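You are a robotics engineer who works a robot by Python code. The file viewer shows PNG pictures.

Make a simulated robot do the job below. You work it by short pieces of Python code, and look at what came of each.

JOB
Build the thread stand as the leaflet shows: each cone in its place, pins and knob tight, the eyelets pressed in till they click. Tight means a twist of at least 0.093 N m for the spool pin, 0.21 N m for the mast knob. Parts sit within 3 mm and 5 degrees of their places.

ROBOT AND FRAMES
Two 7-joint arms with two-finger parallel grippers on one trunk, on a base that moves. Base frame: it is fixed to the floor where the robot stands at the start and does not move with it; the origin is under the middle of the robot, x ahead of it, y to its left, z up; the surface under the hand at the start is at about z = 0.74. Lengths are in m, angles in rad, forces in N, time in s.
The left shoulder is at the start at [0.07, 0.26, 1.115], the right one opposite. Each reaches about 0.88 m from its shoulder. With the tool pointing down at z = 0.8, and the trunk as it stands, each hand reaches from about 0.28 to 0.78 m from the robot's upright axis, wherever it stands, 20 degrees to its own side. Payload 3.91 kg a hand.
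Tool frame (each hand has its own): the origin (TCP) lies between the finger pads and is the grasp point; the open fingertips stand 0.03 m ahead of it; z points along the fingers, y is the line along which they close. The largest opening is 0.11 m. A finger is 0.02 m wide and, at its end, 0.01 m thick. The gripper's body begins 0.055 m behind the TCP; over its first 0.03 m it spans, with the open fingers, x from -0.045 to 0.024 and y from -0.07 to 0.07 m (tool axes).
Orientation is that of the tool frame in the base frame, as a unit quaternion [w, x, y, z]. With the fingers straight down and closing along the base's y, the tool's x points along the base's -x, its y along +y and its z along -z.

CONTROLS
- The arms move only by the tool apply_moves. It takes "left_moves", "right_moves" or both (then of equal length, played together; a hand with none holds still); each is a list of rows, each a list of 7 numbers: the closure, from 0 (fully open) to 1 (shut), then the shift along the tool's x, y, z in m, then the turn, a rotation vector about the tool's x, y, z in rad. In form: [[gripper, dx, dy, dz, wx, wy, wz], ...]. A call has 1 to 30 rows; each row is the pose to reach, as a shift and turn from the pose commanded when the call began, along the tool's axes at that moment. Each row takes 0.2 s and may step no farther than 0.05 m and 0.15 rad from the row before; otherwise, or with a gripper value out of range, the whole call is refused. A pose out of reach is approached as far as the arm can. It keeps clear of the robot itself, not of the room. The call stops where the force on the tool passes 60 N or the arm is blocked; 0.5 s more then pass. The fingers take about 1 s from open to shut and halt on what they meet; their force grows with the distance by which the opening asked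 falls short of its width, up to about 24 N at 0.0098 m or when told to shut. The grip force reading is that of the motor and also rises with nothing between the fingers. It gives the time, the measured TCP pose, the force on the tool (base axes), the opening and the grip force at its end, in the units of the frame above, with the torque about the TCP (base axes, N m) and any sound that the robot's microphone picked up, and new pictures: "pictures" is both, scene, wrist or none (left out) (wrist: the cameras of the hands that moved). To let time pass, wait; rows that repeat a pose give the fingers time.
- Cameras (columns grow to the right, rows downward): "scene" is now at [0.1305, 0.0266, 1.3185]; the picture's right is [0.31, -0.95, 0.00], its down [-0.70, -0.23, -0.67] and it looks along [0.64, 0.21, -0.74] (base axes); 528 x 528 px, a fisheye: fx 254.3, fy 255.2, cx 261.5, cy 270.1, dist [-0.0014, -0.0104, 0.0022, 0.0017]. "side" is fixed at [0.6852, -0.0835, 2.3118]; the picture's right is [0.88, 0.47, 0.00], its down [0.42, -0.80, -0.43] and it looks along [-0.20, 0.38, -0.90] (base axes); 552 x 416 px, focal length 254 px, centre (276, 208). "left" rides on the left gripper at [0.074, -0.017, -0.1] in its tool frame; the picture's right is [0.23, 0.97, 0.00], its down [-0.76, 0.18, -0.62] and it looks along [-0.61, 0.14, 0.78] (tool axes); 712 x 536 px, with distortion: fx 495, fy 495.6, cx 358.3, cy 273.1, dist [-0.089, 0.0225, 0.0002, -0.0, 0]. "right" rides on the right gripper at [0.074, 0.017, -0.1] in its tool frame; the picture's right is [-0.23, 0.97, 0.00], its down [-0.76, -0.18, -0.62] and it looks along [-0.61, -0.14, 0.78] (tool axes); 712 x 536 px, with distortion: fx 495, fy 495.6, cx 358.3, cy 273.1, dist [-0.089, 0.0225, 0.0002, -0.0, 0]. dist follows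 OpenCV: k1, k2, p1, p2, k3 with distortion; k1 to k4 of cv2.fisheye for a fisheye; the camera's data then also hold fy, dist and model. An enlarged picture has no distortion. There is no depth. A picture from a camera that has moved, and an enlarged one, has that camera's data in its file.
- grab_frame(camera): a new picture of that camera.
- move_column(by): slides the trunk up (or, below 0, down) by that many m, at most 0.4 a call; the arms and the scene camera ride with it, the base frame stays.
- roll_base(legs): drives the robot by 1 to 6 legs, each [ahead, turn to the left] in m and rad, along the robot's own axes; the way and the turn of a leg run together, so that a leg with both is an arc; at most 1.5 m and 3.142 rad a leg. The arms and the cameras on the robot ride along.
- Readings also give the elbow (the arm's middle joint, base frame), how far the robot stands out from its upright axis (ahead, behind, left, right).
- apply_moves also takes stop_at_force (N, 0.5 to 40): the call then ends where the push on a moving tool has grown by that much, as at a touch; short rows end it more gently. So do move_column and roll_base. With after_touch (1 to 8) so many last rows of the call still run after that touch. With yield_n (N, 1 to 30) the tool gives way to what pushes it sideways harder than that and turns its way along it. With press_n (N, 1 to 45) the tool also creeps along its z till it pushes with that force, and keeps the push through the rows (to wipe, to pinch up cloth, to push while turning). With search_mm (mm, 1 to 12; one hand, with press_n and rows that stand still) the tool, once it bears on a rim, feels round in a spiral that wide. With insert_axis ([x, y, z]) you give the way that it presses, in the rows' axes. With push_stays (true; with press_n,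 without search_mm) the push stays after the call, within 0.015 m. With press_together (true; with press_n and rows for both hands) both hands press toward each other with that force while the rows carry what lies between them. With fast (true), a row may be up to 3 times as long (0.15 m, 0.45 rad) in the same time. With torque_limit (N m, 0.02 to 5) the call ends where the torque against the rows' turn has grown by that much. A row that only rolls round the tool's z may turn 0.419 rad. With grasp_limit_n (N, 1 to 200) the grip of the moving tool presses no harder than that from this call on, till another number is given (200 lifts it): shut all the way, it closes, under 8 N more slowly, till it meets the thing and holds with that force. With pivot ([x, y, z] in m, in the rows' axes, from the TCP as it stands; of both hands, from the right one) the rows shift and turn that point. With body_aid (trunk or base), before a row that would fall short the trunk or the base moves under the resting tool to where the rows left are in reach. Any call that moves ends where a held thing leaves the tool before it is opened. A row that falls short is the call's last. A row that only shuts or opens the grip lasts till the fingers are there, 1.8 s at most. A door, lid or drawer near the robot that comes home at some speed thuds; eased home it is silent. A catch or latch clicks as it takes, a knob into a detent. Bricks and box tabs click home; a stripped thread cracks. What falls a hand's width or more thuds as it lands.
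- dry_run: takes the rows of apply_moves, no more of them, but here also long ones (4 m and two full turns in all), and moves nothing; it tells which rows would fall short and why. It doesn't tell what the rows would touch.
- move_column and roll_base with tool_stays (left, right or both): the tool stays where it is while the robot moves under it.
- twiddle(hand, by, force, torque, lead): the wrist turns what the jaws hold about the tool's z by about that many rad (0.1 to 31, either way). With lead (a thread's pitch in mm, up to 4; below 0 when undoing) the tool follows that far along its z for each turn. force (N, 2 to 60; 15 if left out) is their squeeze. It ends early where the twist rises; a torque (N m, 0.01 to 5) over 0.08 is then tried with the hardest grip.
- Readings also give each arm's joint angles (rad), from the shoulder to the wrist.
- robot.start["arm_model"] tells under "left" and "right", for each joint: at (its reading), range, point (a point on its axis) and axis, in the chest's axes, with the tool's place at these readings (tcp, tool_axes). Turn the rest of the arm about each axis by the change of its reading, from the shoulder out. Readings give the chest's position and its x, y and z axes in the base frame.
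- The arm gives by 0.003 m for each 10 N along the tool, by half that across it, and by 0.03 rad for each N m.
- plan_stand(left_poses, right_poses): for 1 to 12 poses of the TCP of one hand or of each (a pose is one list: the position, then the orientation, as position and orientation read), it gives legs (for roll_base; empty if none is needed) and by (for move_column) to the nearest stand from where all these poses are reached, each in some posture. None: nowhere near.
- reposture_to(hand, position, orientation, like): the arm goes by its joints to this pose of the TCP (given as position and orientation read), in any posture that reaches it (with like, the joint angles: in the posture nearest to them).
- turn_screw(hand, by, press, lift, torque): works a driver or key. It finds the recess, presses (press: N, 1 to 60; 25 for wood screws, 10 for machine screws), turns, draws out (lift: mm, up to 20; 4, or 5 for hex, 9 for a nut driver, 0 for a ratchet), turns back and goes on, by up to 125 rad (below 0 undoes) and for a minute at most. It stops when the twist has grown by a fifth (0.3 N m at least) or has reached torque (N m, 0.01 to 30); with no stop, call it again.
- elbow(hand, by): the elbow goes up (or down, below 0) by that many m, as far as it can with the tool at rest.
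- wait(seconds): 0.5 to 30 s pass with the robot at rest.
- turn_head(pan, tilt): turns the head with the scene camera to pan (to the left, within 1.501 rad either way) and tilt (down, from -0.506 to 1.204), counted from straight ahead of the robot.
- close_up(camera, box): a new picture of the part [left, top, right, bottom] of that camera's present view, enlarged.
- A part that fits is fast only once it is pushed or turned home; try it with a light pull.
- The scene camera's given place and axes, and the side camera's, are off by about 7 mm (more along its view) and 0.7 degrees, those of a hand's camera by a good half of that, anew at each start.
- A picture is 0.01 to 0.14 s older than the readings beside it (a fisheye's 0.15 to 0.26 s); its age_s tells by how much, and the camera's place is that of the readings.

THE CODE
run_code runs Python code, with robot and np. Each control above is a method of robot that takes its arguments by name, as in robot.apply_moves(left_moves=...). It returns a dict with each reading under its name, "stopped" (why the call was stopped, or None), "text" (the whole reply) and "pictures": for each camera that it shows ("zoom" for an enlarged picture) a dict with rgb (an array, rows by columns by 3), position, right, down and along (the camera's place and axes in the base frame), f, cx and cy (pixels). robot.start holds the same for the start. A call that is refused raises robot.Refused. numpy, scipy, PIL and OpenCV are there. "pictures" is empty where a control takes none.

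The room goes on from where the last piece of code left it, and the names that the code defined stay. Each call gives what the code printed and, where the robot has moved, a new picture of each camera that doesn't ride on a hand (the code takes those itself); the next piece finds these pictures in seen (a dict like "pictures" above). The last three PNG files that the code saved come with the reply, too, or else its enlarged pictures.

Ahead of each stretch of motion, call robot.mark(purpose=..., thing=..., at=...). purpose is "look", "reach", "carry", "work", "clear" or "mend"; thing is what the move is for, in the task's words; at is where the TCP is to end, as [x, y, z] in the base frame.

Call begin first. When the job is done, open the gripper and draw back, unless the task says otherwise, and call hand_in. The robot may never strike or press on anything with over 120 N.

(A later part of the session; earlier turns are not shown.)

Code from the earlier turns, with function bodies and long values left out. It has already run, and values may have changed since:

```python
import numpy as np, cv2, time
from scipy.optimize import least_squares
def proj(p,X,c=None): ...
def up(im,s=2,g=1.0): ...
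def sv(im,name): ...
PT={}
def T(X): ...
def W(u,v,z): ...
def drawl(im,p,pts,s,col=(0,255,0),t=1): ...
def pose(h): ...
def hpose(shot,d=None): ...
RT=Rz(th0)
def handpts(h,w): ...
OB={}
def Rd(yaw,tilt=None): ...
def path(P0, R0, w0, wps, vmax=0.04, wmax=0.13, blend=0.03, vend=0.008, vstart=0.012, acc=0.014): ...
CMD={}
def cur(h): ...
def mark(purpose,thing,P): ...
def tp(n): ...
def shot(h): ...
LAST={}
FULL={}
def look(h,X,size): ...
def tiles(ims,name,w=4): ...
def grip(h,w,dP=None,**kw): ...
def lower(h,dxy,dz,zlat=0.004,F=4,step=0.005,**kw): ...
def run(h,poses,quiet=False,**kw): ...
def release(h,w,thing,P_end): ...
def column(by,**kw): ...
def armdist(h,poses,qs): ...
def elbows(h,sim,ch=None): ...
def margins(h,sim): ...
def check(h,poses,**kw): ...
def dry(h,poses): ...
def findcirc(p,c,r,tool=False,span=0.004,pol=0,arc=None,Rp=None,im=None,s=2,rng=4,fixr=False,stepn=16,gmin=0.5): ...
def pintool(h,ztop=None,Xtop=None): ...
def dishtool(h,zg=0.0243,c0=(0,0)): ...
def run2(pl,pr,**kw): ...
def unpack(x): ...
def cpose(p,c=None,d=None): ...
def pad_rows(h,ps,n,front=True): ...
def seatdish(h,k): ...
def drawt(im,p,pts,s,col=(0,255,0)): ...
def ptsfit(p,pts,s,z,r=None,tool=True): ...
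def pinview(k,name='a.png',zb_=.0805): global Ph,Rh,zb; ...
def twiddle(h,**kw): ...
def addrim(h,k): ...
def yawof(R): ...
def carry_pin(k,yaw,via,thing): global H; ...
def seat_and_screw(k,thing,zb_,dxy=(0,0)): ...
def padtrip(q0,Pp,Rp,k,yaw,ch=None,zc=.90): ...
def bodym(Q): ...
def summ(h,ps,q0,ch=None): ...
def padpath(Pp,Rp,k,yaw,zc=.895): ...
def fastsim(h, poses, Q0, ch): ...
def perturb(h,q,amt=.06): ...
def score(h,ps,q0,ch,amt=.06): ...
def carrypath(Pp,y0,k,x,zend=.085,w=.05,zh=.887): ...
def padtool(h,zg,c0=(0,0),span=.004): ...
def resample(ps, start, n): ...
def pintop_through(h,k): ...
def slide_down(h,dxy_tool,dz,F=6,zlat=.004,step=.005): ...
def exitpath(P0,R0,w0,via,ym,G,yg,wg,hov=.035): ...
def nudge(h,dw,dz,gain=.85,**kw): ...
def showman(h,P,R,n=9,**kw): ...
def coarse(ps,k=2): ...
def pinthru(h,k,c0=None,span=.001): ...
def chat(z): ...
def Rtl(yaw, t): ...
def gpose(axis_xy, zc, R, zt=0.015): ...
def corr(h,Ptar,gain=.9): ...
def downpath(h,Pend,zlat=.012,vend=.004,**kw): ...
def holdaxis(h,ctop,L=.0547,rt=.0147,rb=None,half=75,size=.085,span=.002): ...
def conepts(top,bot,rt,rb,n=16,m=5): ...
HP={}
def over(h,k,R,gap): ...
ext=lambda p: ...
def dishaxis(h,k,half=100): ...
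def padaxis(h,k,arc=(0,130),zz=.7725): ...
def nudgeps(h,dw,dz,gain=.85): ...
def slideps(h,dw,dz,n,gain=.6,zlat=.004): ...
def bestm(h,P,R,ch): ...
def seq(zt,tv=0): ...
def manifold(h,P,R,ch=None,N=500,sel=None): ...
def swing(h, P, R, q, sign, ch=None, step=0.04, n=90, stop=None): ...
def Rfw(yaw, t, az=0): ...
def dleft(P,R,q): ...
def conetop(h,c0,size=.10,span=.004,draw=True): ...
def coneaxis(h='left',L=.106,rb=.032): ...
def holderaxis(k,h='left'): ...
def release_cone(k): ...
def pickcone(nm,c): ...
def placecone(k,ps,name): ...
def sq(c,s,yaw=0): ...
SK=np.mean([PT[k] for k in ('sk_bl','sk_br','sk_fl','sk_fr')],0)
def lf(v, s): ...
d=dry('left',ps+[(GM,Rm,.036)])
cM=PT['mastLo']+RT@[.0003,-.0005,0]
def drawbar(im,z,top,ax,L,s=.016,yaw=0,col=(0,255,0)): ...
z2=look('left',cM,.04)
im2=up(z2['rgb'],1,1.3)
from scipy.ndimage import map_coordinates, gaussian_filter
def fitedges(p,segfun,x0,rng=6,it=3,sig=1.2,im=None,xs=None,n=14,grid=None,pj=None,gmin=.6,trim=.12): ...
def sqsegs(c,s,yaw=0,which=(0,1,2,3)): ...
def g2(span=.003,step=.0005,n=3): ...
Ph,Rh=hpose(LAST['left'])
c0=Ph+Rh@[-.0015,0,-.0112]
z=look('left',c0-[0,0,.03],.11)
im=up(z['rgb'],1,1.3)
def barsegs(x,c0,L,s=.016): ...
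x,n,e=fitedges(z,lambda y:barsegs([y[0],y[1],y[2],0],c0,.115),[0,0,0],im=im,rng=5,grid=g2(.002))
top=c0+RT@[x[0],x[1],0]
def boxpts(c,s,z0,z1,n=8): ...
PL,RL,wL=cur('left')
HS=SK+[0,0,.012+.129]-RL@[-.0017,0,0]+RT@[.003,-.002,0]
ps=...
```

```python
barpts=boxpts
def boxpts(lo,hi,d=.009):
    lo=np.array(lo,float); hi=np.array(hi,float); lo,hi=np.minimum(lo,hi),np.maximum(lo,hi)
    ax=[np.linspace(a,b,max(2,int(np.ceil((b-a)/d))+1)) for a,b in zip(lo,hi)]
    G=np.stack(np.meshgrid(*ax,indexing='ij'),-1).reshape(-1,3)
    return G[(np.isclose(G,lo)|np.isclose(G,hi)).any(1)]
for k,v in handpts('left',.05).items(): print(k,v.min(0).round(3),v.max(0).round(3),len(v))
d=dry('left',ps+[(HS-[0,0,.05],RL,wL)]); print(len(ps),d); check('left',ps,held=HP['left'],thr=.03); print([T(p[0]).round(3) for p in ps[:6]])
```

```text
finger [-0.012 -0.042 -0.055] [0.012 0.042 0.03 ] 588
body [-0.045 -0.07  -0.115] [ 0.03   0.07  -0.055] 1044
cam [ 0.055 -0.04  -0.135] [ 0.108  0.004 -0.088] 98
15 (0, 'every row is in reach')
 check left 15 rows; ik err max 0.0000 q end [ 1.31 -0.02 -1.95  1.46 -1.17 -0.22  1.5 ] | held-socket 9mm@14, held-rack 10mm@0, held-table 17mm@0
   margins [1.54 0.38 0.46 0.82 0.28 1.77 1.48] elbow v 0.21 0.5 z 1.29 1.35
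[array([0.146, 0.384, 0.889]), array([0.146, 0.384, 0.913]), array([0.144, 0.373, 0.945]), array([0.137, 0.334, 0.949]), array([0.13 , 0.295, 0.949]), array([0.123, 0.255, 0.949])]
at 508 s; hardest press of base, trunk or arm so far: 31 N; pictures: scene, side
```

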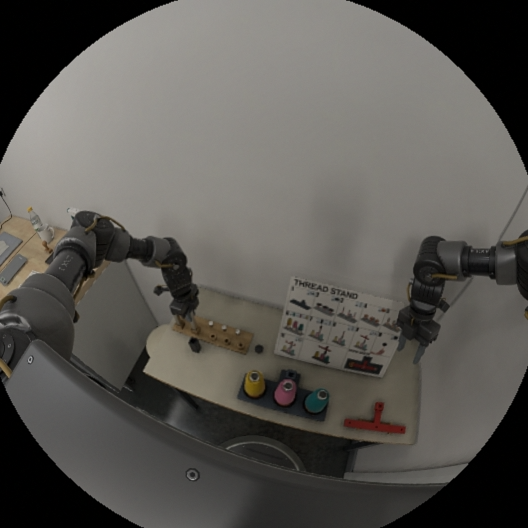

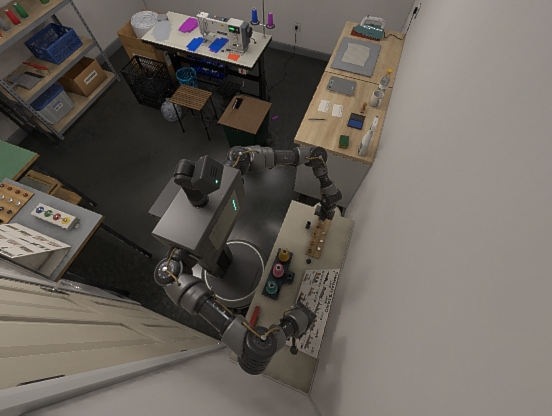

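```python
ps=path(PL,RL,wL,[(PL+[0,0,.08],None,None,.016),(HS+[0,0,.014],None,None,.014),(HS,None,None)],vend=.005,vstart=.008,acc=.009)
print([T(p[0]).round(3) for p in ps[:6]]); d=dry('left',ps)
if d[0]==0:
    mark('carry','lower mast',HS-[0,0,.047])
    r=run('left',ps); shot('left'); shot('scene'); Ph,Rh=hpose(LAST['left'])
    bt=Ph+Rh@[-.0017,0,.129]; print(T(bt))
    z=look('left',SK+[0,0,.006],.06); im=up(z['rgb'],1,2); zS=z
    drawl(im,z,sq(SK,.032),1); drawl(im,z,sq(bt,.016),1,(255,255,0))
    zs=look('scene',SK+[0,0,.02],.09); im2=up(zs['rgb'],1,2)
    tiles([im,im2],'a.png',2); sv(FULL['left']['rgb'],'l.png')
```

```text
[array([0.146, 0.384, 0.886]), array([0.146, 0.384, 0.906]), array([0.146, 0.384, 0.934]), array([0.142, 0.363, 0.954]), array([0.136, 0.326, 0.954]), array([0.129, 0.289, 0.953])]
t 511.9 stopped: None
  left T [0.0729 0.0046 0.9342] yaw -90.2 zdir [ 0.0015  0.0013 -1.    ] w 0.0156 gf 23.7 F [0.1, -0.6, -0.9] M [0.0, -0.01, 0.0]
    q [1.325, -0.017, -1.969, 1.497, -1.161, -0.218, 1.532] el [0.073 0.218 1.298]
  * left joints allow a turn about the tool's z of : [4.712, -1.571]
  * hardest press of base, trunk or arm so far : 31 N
  * stops so far : 1
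    off cmd mm [-4.8  4.   2.2] mrad [ 1.3 -1.5 -2.9]
[0.0741 0.0024 0.8049]
at 512 s; hardest press of base, trunk or arm so far: 31 N; pictures: scene, side, a.png, l.png
```

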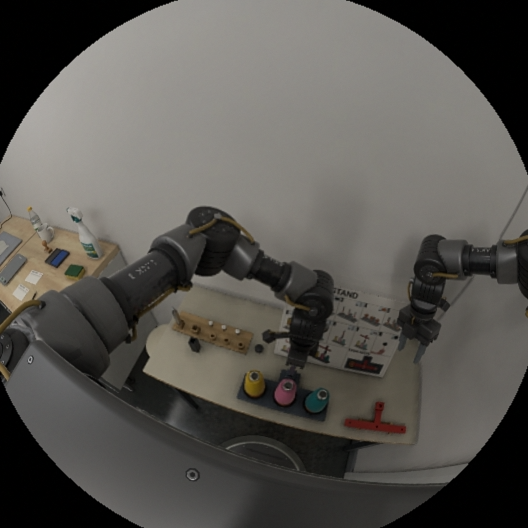

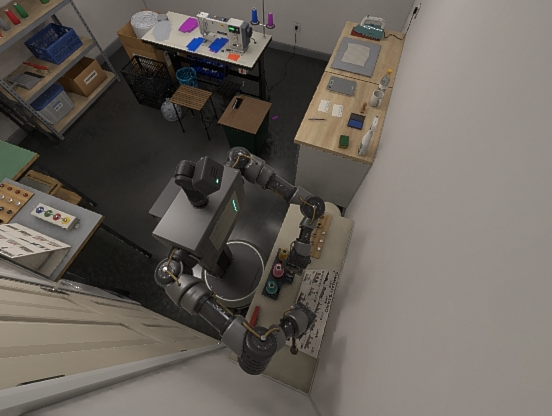

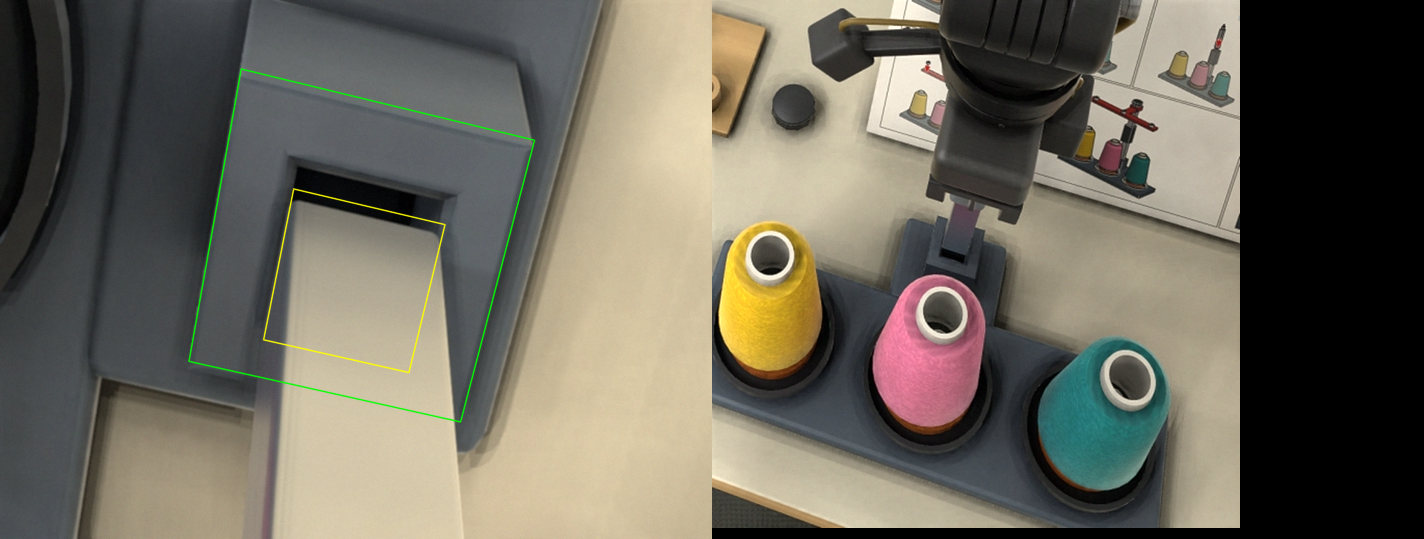

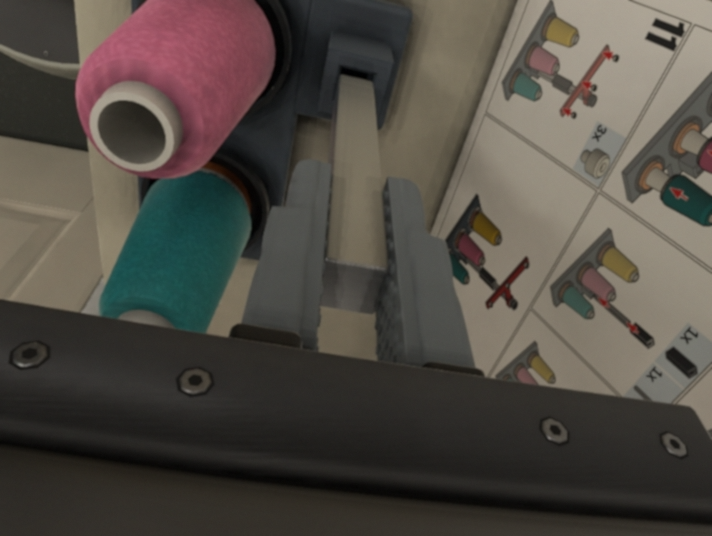

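```python
z=zS; im=up(z['rgb'],1,2)
def sksegs(y,c=SK,s=.0314):
    A=sq(c+RT@[y[0],y[1],-.0003],s,y[2] if len(y)>2 else 0); return [(A[0],A[1]),(A[1],A[2]),(A[3],A[0])]
xs,n,e=fitedges(z,sksegs,[0,0,0],im=im,rng=5,grid=g2(.002),xs=[1e-3,1e-3,1.]); print('socket',xs,n,e)
def mb(y):
    B=sq(bt+RT@[y[0],y[1],0],.0157); U=np.array([0,0,.02]); return [(B[0]+[0,0,.0003],B[1]+[0,0,.0003]),(B[0]+[0,0,.001],B[0]+U),(B[1]+[0,0,.001],B[1]+U*.6)]
xm,n,e=fitedges(z,mb,[0,-.001],im=im,rng=5,grid=g2(.0015,n=2)); print('mast',xm,n,e)
e=(SK+RT@[xs[0],xs[1],0])-(bt+RT@[xm[0],xm[1],0]); print('hand cam offset',(RT.T@e*1e3).round(2))
im2=cv2.resize(up(zs['rgb'],1,2.2)[170:330,165:325],None,fx=4,fy=4,interpolation=cv2.INTER_CUBIC)
# scene: socket outline, then the mast with the same shift
def sk2(y):
    A=sq(SK+RT@[y[0],y[1],0],.032); return [(A[0],A[1]),(A[1],A[2]),(A[2],A[3])]
x2,n,e2=fitedges(zs,sk2,[0,0],rng=3,grid=g2(.006,n=2),sig=.8); print('scene socket',x2,n,e2)
def dd(X,col):
    uv=(proj(zs,np.array(X))-[165,170])*4-.5; cv2.polylines(im2,[np.round(uv*16).astype(np.int32)],False,col,1,cv2.LINE_AA,4)
c_=SK+RT@[x2[0],x2[1],0]; dd(sq(c_,.032),(0,255,0)); B=sq(c_-e,.016); dd(B[:3],(255,255,0)); dd([B[1],B[1]+[0,0,.03]],(255,255,0)); dd([B[2],B[2]+[0,0,.03]],(255,255,0))
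tiles([im,im2],'a.png',2)
```

```text
socket [-0.0004 -0.0005  0.0195] 41 1.0316114055843455
mast [-0.0004 -0.0008] 42 0.9383636220649803
hand cam offset [  0.67  -1.24 -13.91]
scene socket [-0.0038  0.0003] 40 0.3456129795047448
at 512 s; hardest press of base, trunk or arm so far: 31 N; pictures: a.png
```

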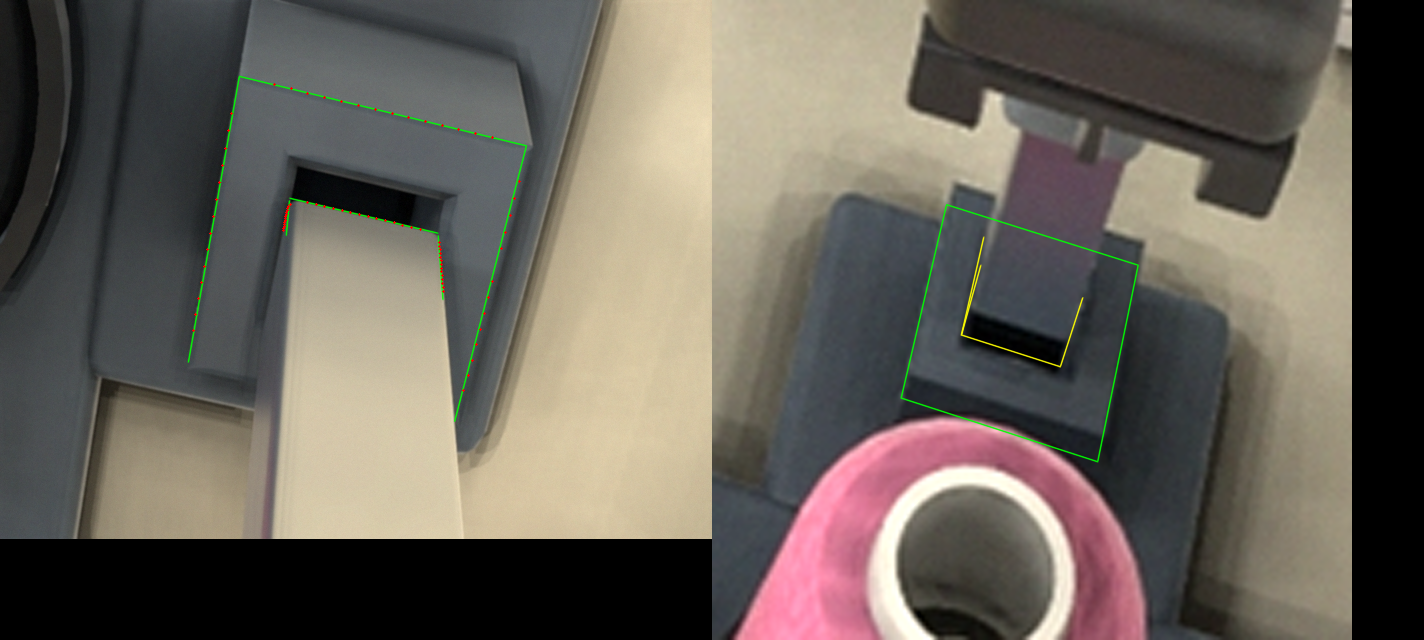

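```python
P,R,w=cur('left'); d=RT@np.array([0,-.0012,0])
r=run('left',[(P+d*.8-[0,0,.005],R,w),(P+d-[0,0,.0095],R,w)])
def mastoff():
    global bt
    shot('left'); Ph,Rh=hpose(LAST['left']); bt=Ph+Rh@(np.array([-.0017,0,.129]))
    z=look('left',SK+[0,0,.003],.06); im=up(z['rgb'],1,2)
    xs,n,e=fitedges(z,sksegs,[0,0,0],im=im,rng=5,grid=g2(.002),xs=[1e-3,1e-3,1.]); print('socket',xs,n,e)
    xm,n,e=fitedges(z,mb,[-.0004,-.0008],im=im,rng=3); print('mast',xm,n,e)
    e=(SK+RT@[xs[0],xs[1],0])-(bt+RT@[xm[0],xm[1],0]); print('offset',(RT.T@e*1e3).round(2)); return e,im
e,im=mastoff(); shot('scene'); zs=look('scene',SK+[0,0,.005],.05); tiles([im,up(zs['rgb'],1,2.2)],'a.png',2)
```

```text
t 512.7 stopped: None
  left T [0.0741 0.0012 0.9224] yaw -90.2 zdir [ 0.0015  0.0013 -1.    ] w 0.0156 gf 24.3 F [0.1, 0.1, -0.8] M [-0.02, 0.01, 0.03]
    q [1.304, -0.026, -1.979, 1.463, -1.143, -0.223, 1.51] el [0.071 0.213 1.291]
  * left joints allow a turn about the tool's z of : [4.712, -1.571]
  * hardest press of base, trunk or arm so far : 31 N
  * stops so far : 1
    off cmd mm [-3.6  1.8 -0.1] mrad [ 1.3 -1.5 -4.2]
socket [-0.0006 -0.0014 -0.0364] 41 0.6744485639714748
mast [-0.0003 -0.0008] 35 0.3145426256921441
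offset [ 0.04  0.6  -2.53]
at 513 s; hardest press of base, trunk or arm so far: 31 N; pictures: scene, side, a.png
```

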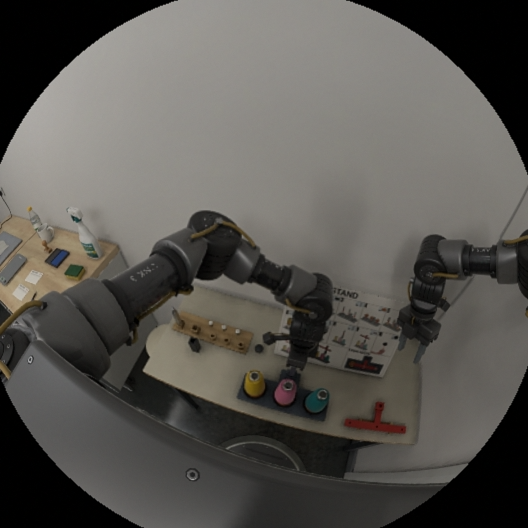

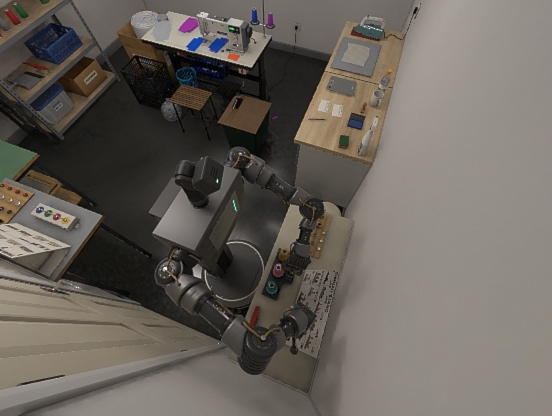

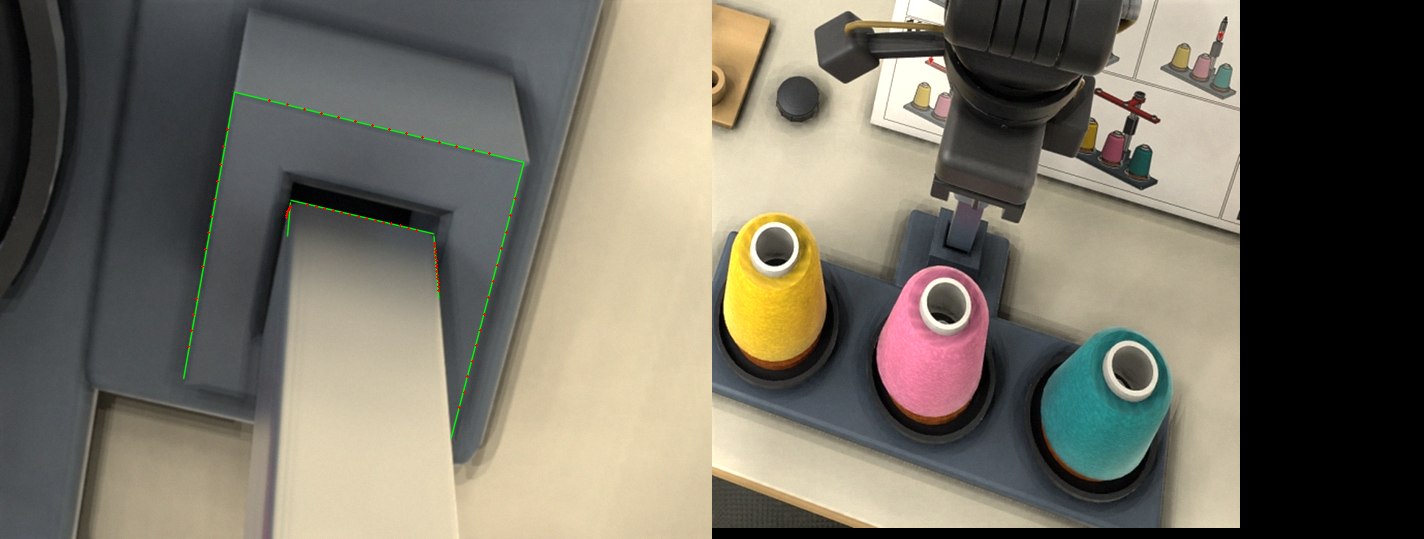

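```python
ps=slideps('left',RT@np.array([0,.0008,0]),.048,11,gain=1.,zlat=.003)
r=run('left',ps,stop_at_force=8); print(r['text'][-400:])
shot('left'); Ph,Rh=hpose(LAST['left']); print('bottom',T(Ph+Rh@[-.0017,0,.129]))
z=look('left',SK+[0,0,.003],.06); z2=look('left',Ph+Rh@[0,0,-.011],.04); im=up(z2['rgb'],1,1.5); drawl(im,z2,sq(Ph+Rh@[-.002,0,-.0112],.016),1)
tiles([up(z['rgb'],1,2),im],'a.png',2)
```

```text
t 515.8 stopped: stopped in row 13 (left hand): the force on the tool changed by as much as was asked; the commanded pose now lies on the row's line, as far along as the tool got
  left T [0.0743 0.0022 0.8841] yaw -90.2 zdir [-0.0043 -0.0011 -1.    ] w 0.0156 gf 23.9 F [-0.9, 0.0, 0.2] M [-0.03, 0.07, -0.02]
    q [1.232, -0.042, -2.012, 1.349, -1.084, -0.237, 1.421] el [0.056 0.21  1.263]
  * left joints allow a turn about the tool's z of : [4.712, -1.745]
  * hardest press of base, trunk or arm so far : 31 N
  * stops so far : 1
    off cmd mm [-3.4  2.   9.6] mrad [-1.1  4.3 -4.2]
23, 0.442]
chest position: [0.2012, 0.1641, 1.4002]
chest axes: [[0.9939, 0.1107, -0.0003], [-0.1107, 0.9939, 0.0001], [0.0003, -0.0001, 1.0]]
head pan, tilt: [0.318, 0.834]
hardest press of base, trunk or arm so far: 31 N
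stops so far: 1
stopped in row 13 (left hand): the force on the tool changed by as much as was asked; the commanded pose now lies on the row's line, as far along as the tool got
bottom [ 0.0745 -0.0002  0.7551]
at 516 s; hardest press of base, trunk or arm so far: 31 N; pictures: scene, side, a.png
```

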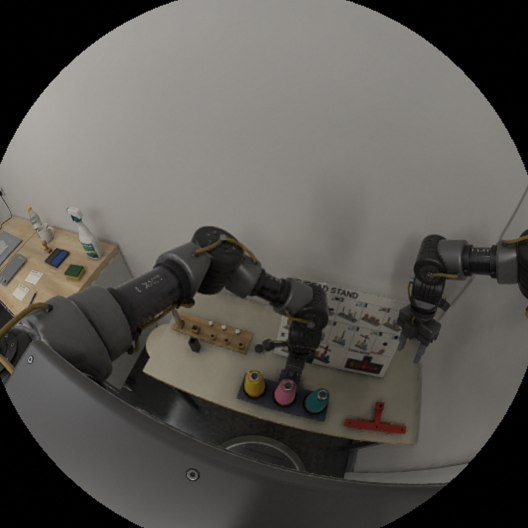

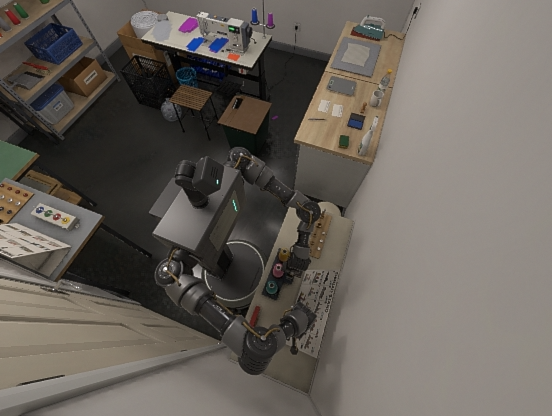

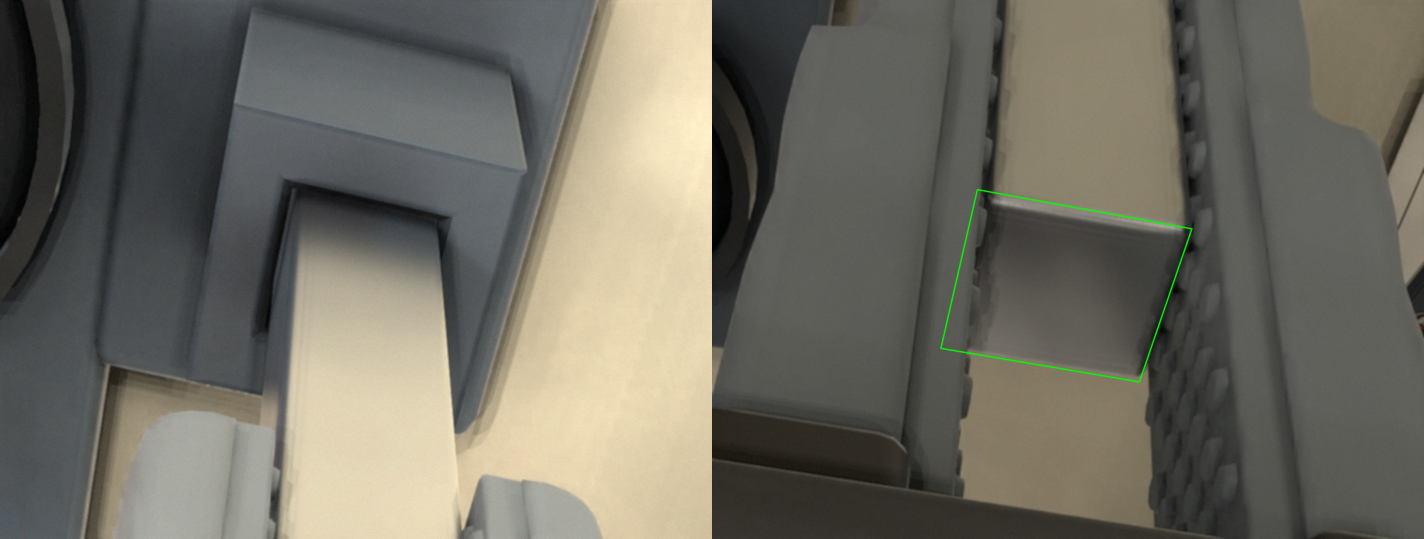

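```python
mark('work','lower mast',pose('left')[0])
P,R,w=cur('left'); z0=pose('left')[0][2]
r=run('left',[(P,R,w)]*4,press_n=16); print('dz mm',(pose('left')[0][2]-z0)*1e3); print([l for l in r['text'].split('\n') if not l.startswith(('left_','right_','chest','head','trunk','robot x','stands'))])
shot('left'); Ph,Rh=hpose(LAST['left'])
z2=look('left',Ph+Rh@[0,0,-.011],.04); im=up(z2['rgb'],1,1.5); drawl(im,z2,sq(Ph+Rh@[-.002,0,-.0112],.016),1); sv(im,'a.png')
```

```text
t 516.8 stopped: None
  left T [0.0739 0.0021 0.884 ] yaw -90.3 zdir [ 0.0041 -0.0017 -1.    ] w 0.0156 gf 24.1 F [-0.8, -0.3, 16.1] M [0.02, 0.13, 0.0]
    q [1.23, -0.042, -2.012, 1.346, -1.082, -0.241, 1.417] el [0.056 0.21  1.263]
  * left joints allow a turn about the tool's z of : [4.712, -1.92]
  * hardest press of base, trunk or arm so far : 31 N
  * stops so far : 1
    off cmd mm [-3.8  1.9 -0.1] mrad [-1.7 -4.1 -5.7]
dz mm -0.09999999999998899
['time: 516.8', "left joints allow a turn about the tool's z of: [4.712, -1.92]", 'hardest press of base, trunk or arm so far: 31 N', 'stops so far: 1']
at 517 s; hardest press of base, trunk or arm so far: 31 N; pictures: scene, side, a.png
```

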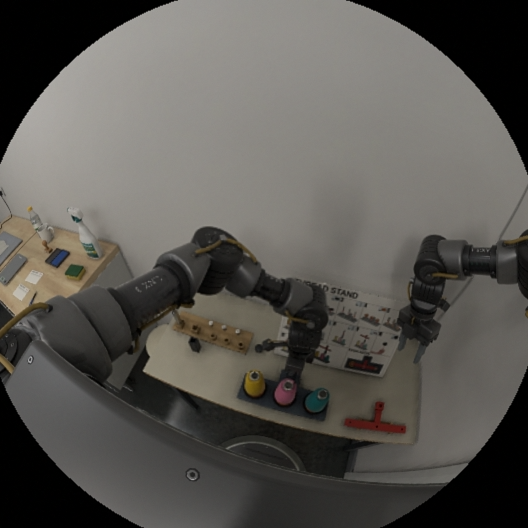

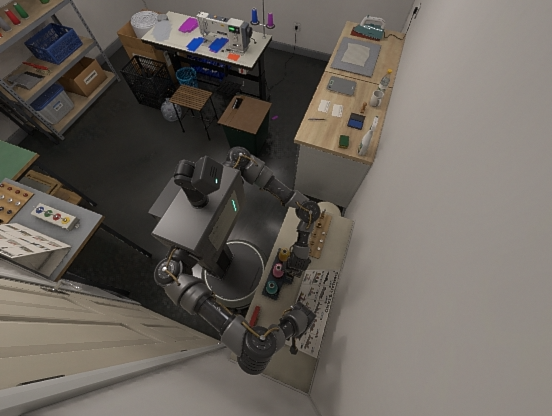

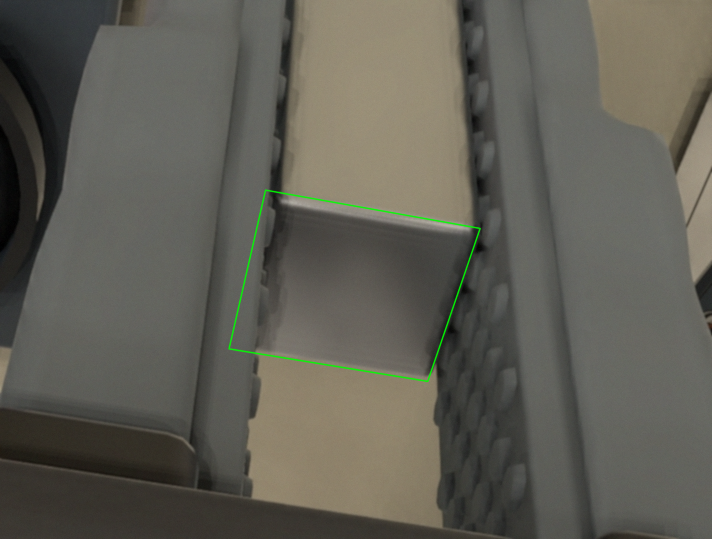

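```python
mark('clear','lower mast',pose('left')[0])
r=grip('left',.032); shot('left'); Ph,Rh=hpose(LAST['left'])
c0=Ph+Rh@[-.002,0,-.0112]; z2=look('left',c0,.04); im=up(z2['rgb'],1,1.5)
x,n,e=fitedges(z2,lambda y:sqsegs(c0+RT@[y[0],y[1],-.0003],y[2],0),[0,0,.015],im=im,rng=6,grid=g2(.002)); print(x,n,e)
PT['mastTop']=c0+RT@[x[0],x[1],0]; print(tp('mastTop'))
OB['mast']=('cyl',*tp('mastTop')[:2],.79,.8955,.0113,.0113)
PL,RL,wL=cur('left'); Rs=Rd(-88); GS=np.array([*PT['sleeve'][:2],.802])
ps=path(PL,RL,wL,[(PL+RT@[0,.012,.055],None,None,.025),(W(.08,.30,.915),Rs,.047,.06),(GS+[0,0,.052]+RT@[.003,-.002,0],None,None)],vend=.005)
d=dry('left',ps+[(GS,Rs,.047)]); print(len(ps),d); check('left',ps+[(GS,Rs,.047)],thr=.03)
if d[0]==0:
    mark('reach','sleeve',GS)
    r=run('left',ps); shot('left')
    z=look('left',PT['sleeve'],.05); im2=up(z['rgb'],1,2.5)
    x,n,e=fitedges(z,lambda y:sqsegs(PT['sleeve']+RT@[y[0],y[1],0],y[3],y[2]),[0,0,2,.027],im=im2,rng=5,grid=g2(.003,n=4),xs=[1e-3,1e-3,1,1e-3]); print(x,n,e)
    tiles([im,im2],'a.png',2); xsl=x
```

```text
t 518.5 stopped: None
  left T [0.0749 0.0022 0.8845] yaw -90.0 zdir [-0.0086 -0.0023 -1.    ] w 0.0314 gf 0.0 F [-0.3, -0.2, -0.5] M [0.0, 0.04, -0.03]
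    q [1.23, -0.04, -2.009, 1.344, -1.086, -0.232, 1.415] el [0.056 0.21  1.263]
  * left joints allow a turn about the tool's z of : [4.712, -1.745]
  * hardest press of base, trunk or arm so far : 31 N
  * stops so far : 1
    off cmd mm [0.9 0.1 0.5] mrad [-0.6 12.8  5.6]
[-0.0014 -0.0005  0.0147] 50 0.9577716724514698
[ 0.074  -0.0004  0.8957]
13 (0, 'every row is in reach')
 check left 14 rows; ik err max 0.0000 q end [ 1.12  0.68 -2.13  1.39 -0.68 -0.21  0.77] | finger-mast 5mm@0, finger-sleeve 5mm@13, finger-coneMp 19mm@0, finger-coneLp 24mm@3, finger-rack 27mm@13
   margins [1.63 0.38 0.43 0.74 0.3  1.7  1.49] elbow v 0.22 0.49 z 1.25 1.31
t 521.6 stopped: None
  left T [0.0803 0.3514 0.8486] yaw -87.8 zdir [ 0.  0. -1.] w 0.0464 gf 0.2 F [0.5, -0.4, 0.5] M [-0.02, 0.0, 0.0]
    q [1.22, 0.738, -2.122, 1.545, -0.771, -0.236, 0.833] el [-0.015  0.488  1.282]
  * left joints allow a turn about the tool's z of : [4.014, -2.443]
  * hardest press of base, trunk or arm so far : 31 N
  * stops so far : 1
    off cmd mm [-0.6 -1.  -5.4] mrad [0.  0.  3.4]
[-0.0002 -0.0019  2.2902  0.027 ] 56 0.7966641215932736
at 522 s; hardest press of base, trunk or arm so far: 31 N; pictures: scene, side, a.png
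```

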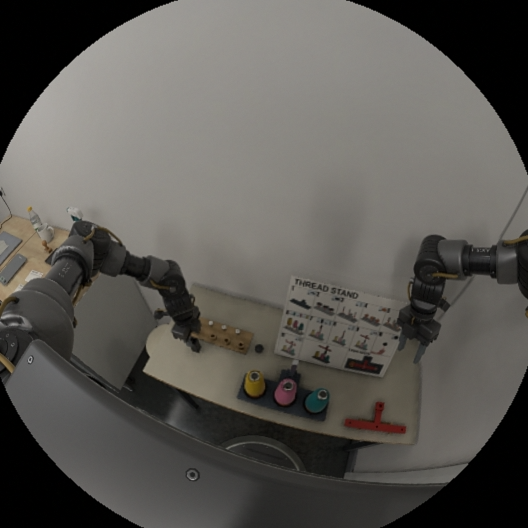

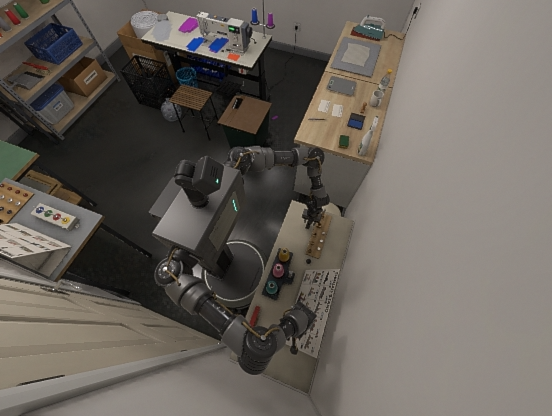

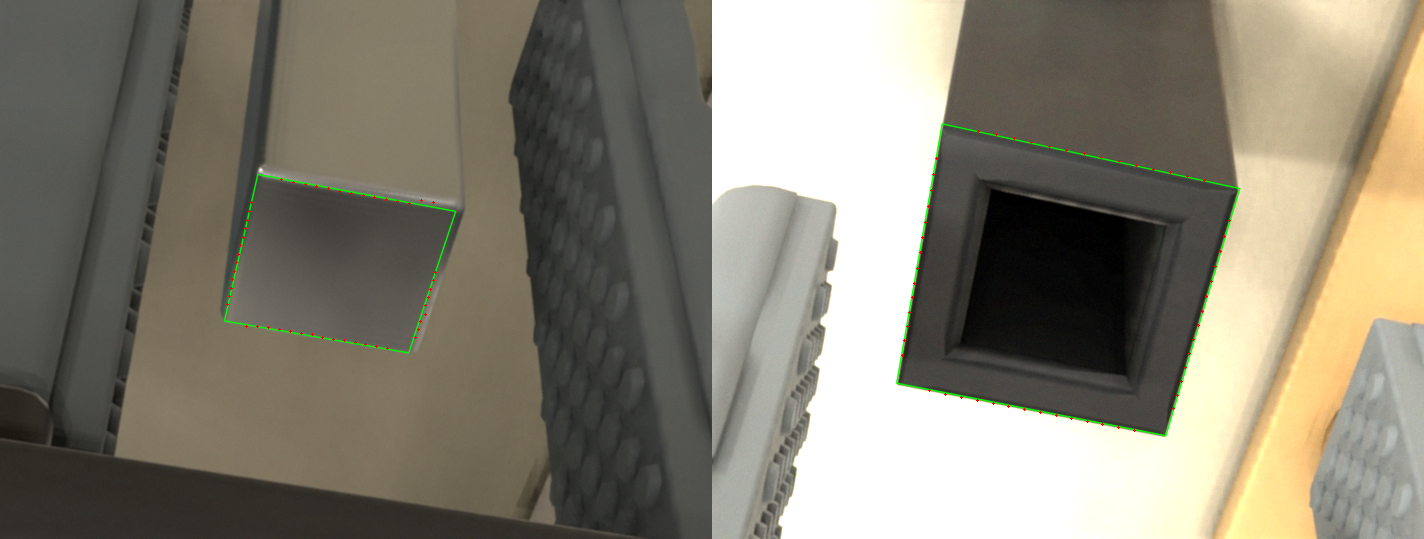

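```python
def resync(h):
    P,R,w=cur(h); CMD[h]=(pose(h)[0],R)
resync('left')
cS=PT['sleeve']+RT@[xsl[0],xsl[1],0]
Ph,Rh=hpose(LAST['left']); e=corr('left',np.array([*cS[:2],.802])+Rh@[.001,0,0],.85); ps=downpath('left',e,zlat=.009); print(dry('left',ps))
r=run('left',ps)
def sleevetop(c0,yaw0=2,g=2.5):
    z=look('left',c0,.06); im2=up(z['rgb'],1,g)
    x,n,e=fitedges(z,lambda y:sqsegs(c0+RT@[y[0],y[1],0],y[3],y[2]),[0,0,yaw0,.027],im=im2,rng=4,grid=g2(.003,n=4),xs=[1e-3,1e-3,1,1e-3]); 
    c=c0+RT@[x[0],x[1],0]; Ph,Rh=hpose(LAST['left']); print('sleeve top',T(c),'yaw %.2f size %.2f'%(x[2],x[3]*1e3),n,round(e,2),'in tool',Rh.T@(c-Ph)); return c,x,im2
shot('left'); cS,x,i1=sleevetop(cS); Ph,Rh=hpose(LAST['left']); a=Rh.T@(cS-Ph)
if abs(a[0])<.004 and abs(a[1])<.003:
    r=grip('left',.015); shot('left'); Ph,Rh=hpose(LAST['left'])
    c0=Ph+Rh@[a[0],0,a[2]]; z=look('left',c0-[0,0,.025],.09); im=up(z['rgb'],1,2); drawbar(im,z,c0,[0,0,1],.0694,.027,2.2)
    tiles([i1,im],'a.png',2)
```

```text
(0, 'every row is in reach')
t 522.7 stopped: None
  left T [0.0787 0.3569 0.8028] yaw -87.8 zdir [ 0.  0. -1.] w 0.0464 gf 0.0 F [-1.1, 0.7, 0.9] M [0.02, -0.02, -0.03]
    q [1.119, 0.686, -2.121, 1.395, -0.689, -0.211, 0.766] el [-0.016  0.472  1.247]
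  * left joints allow a turn about the tool's z of : [4.014, -2.618]
  * hardest press of base, trunk or arm so far : 31 N
  * stops so far : 1
    off cmd mm [0.8 4.1 0.3] mrad [0.  0.  3.4]
sleeve top [0.0778 0.3534 0.8094] yaw 2.61 size 26.89 56 0.44 in tool [-0.0028 -0.0006 -0.0068]
t 523.5 stopped: None
  left T [0.0786 0.3568 0.8025] yaw -87.8 zdir [ 0.  0. -1.] w 0.0263 gf 24.0 F [0.3, 1.2, 0.8] M [-0.03, 0.01, 0.01]
    q [1.117, 0.686, -2.121, 1.395, -0.688, -0.209, 0.766] el [-0.016  0.472  1.247]
  * left joints allow a turn about the tool's z of : [4.014, -2.618]
  * hardest press of base, trunk or arm so far : 31 N
  * stops so far : 1
    off cmd mm [0.7 4.  0. ] mrad [0.  0.  3.4]
at 524 s; hardest press of base, trunk or arm so far: 31 N; pictures: scene, side, a.png
```

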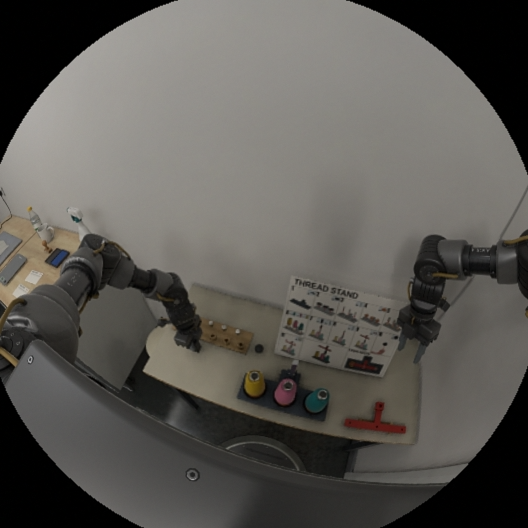

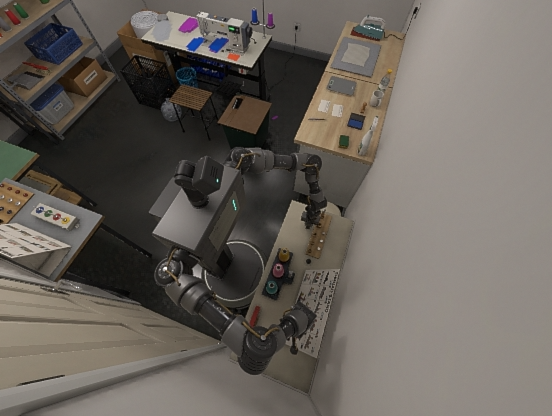

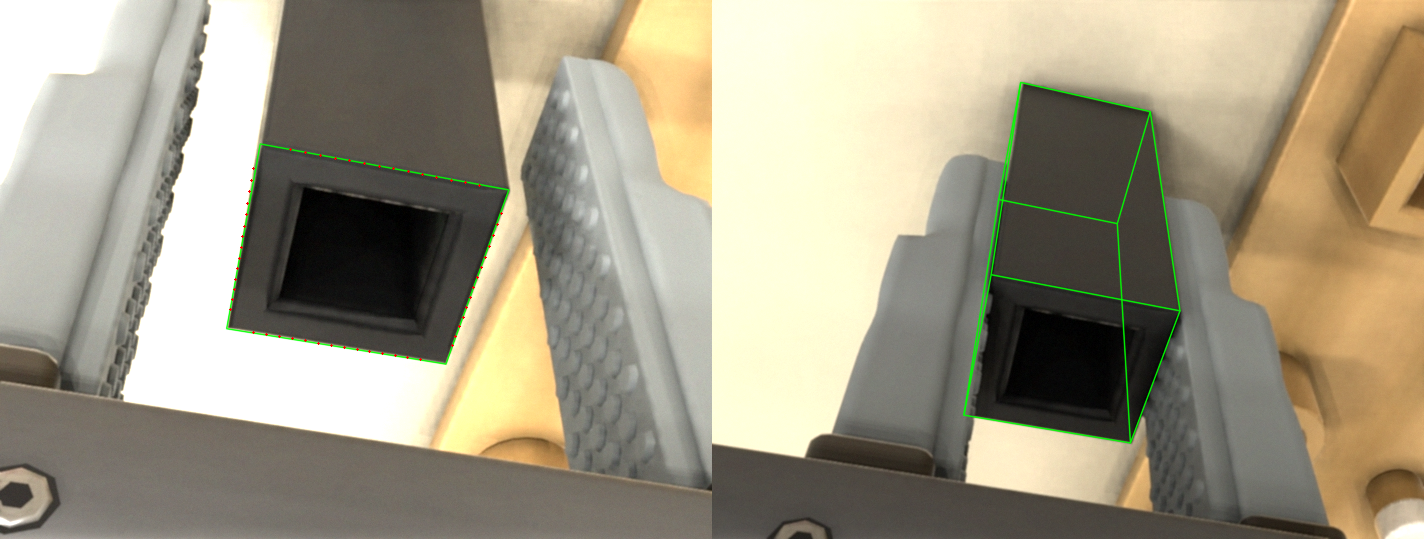

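```python
OB.pop('sleeve',None); SLV=np.array([a[0],0,a[2]]); HP['left']=barpts(SLV,.027,SLV[2],SLV[2]+.0694)
PL,RL,wL=cur('left'); Rm=Rd(-90.1); HS=PT['mastTop']+[0,0,.019]-Rm@(SLV+[0,0,.0694])+RT@[0,-.003,0]
ps=path(PL,RL,wL,[(PL+RT@[0,-.005,.06],None,None,.04),(W(.08,.13,HS[2]+.004),Rm,None,.06),(HS+[0,0,.008],None,None,.008),(HS,None,None)],vend=.005)
d=dry('left',ps+[(HS-[0,0,.055],Rm,wL)]); print(len(ps),d); check('left',ps,held=HP['left'],thr=.03)
def sleeveoff(first=False):
    shot('left'); Ph,Rh=hpose(LAST['left']); sb=Ph+Rh@(SLV+[0,0,.0694]); mt=PT['mastTop']
    z=look('left',mt+RT@[0,.008,0],.06); im=up(z['rgb'],1,1.8); yw=yawof(Rh)+90
    def f1(y):
        B=sq(sb+RT@[y[0],y[1],0],.027,yw); U=np.array([0,0,.02]); return [(B[0],B[1]),(B[0],B[0]+U),(B[1],B[1]+U)]
    x1,n1,e1=fitedges(z,f1,[0,0],im=im,rng=4,grid=g2(.002,n=2))
    def f2(y):
        B=sq(mt+RT@[y[0],y[1],0],.0157); U=np.array([0,0,-1.]); s=[(B[0]+U*.015,B[0]+U*.07),(B[1]+U*.015,B[1]+U*.07)]
        return s+([(B[0]+U*.0003,B[1]+U*.0003)] if first else [])
    x2,n2,e2=fitedges(z,f2,[0,0],im=im,rng=4,grid=g2(.002,n=2) if first else None)
    e=(mt+RT@[x2[0],x2[1],0])-(sb+RT@[x1[0],x1[1],0]); print('sleeve',x1*1e3,n1,'mast',x2*1e3,n2,'offset',(RT.T@e*1e3).round(2),'yaw %.2f'%yw); return e,im
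if d[0]==0:
    mark('carry','sleeve',HS-[0,0,.052])
    r=run('left',ps); e,im=sleeveoff(True); shot('scene'); zs=look('scene',PT['mastTop'],.05); tiles([im,up(zs['rgb'],1,1.8)],'a.png',2)
```

```text
14 (0, 'every row is in reach')
 check left 14 rows; ik err max 0.0000 q end [ 1.39 -0.01 -1.91  1.57 -1.24 -0.18  1.6 ] | held-table 18mm@0, held-mast 19mm@13
   margins [1.55 0.39 0.45 0.69 0.22 1.7  1.39] elbow v 0.22 0.49 z 1.26 1.33
t 526.7 stopped: None
  left T [0.0767 0.0016 0.9762] yaw -90.0 zdir [-0.0015 -0.0013 -1.    ] w 0.0263 gf 24.2 F [0.1, -0.3, -0.1] M [0.01, 0.03, -0.02]
    q [1.4, -0.002, -1.911, 1.58, -1.23, -0.169, 1.597] el [0.079 0.223 1.323]
  * left joints allow a turn about the tool's z of : [4.887, -1.396]
  * hardest press of base, trunk or arm so far : 31 N
  * stops so far : 1
    off cmd mm [ 2.7  2.2 -1.1] mrad [-1.3  1.5  1.7]
sleeve [0.2726 0.0996] 42 mast [ 0.5358 -0.3703] 37 offset [ -1.63   0.1  -18.06] yaw -0.01
at 527 s; hardest press of base, trunk or arm so far: 31 N; pictures: scene, side, a.png
```

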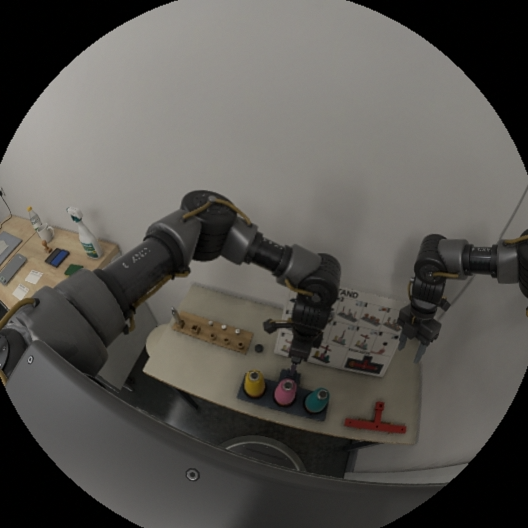

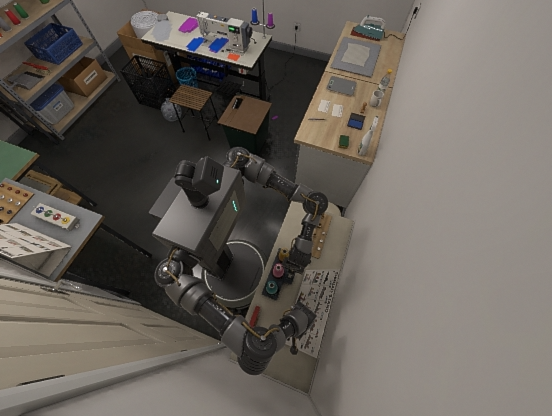

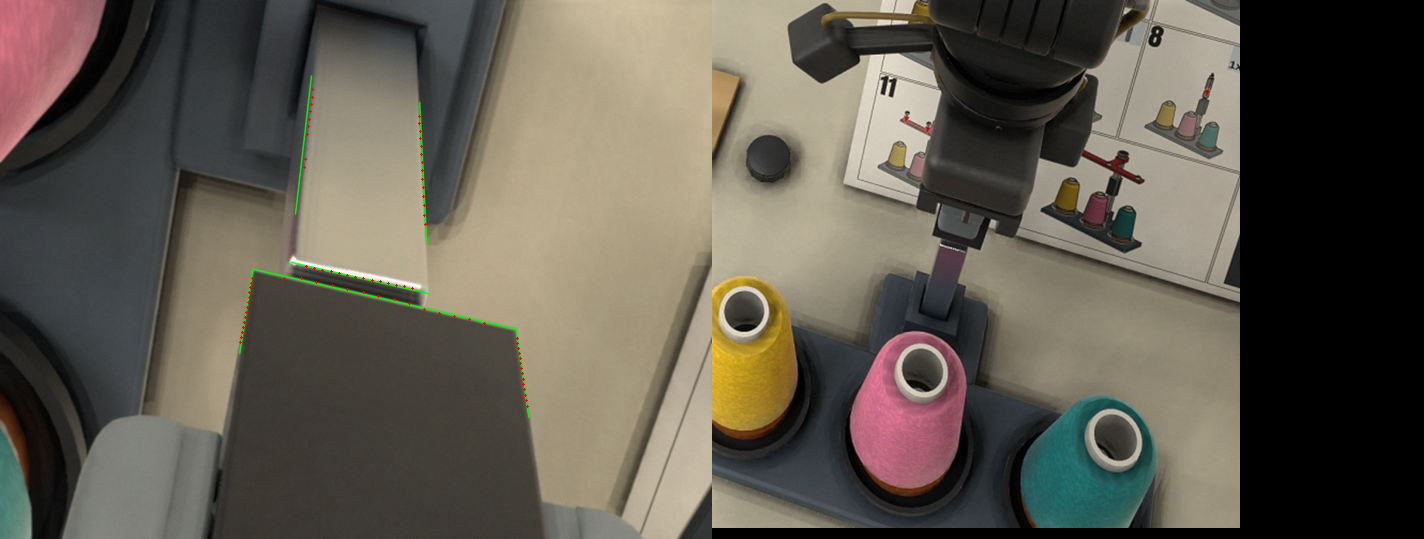

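```python
P,R,w=cur('left'); d=RT@np.array([-.0018,.0004,0]); Ph0=hpose(LAST['left'])[0]
r=run('left',[(P+d*.8-[0,0,.007],R,w),(P+d-[0,0,.012],R,w),(P+d-[0,0,.0145],R,w)])
shot('left'); Ph,Rh=hpose(LAST['left']); print('moved',(RT.T@(Ph-Ph0)*1e3).round(1))
sb=Ph+Rh@(SLV+[.0001,.0003,.0694]); z=look('left',PT['mastTop']+RT@[0,.01,-.01],.07); im=up(z['rgb'],1,1.8)
# the mast as it would look if it stood exactly under the sleeve
drawbar(im,z,np.array([*sb[:2],.8957]),[0,0,1],.1047,.016,0,(255,255,0)); drawl(im,z,sq(sb,.027),1)
shot('scene'); zs=look('scene',PT['mastTop'],.05)
im2=cv2.resize(up(zs['rgb'],1,2.2)[184:344,184:344],None,fx=3.35,fy=3.35,interpolation=cv2.INTER_CUBIC); tiles([im,im2],'a.png',2)
```

```text
t 527.7 stopped: None
  left T [0.0739 0.0027 0.962 ] yaw -90.0 zdir [-0.0015 -0.0013 -1.    ] w 0.0263 gf 24.5 F [0.1, 0.8, -0.5] M [-0.02, 0.0, 0.04]
    q [1.384, -0.009, -1.944, 1.564, -1.196, -0.18, 1.588] el [0.075 0.219 1.317]
  * left joints allow a turn about the tool's z of : [4.887, -1.396]
  * hardest press of base, trunk or arm so far : 31 N
  * stops so far : 1
    off cmd mm [ 1.7  3.  -0.8] mrad [-1.3  1.5  1.7]
moved [ -2.1   0.5 -14.3]
at 528 s; hardest press of base, trunk or arm so far: 31 N; pictures: scene, side, a.png
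```

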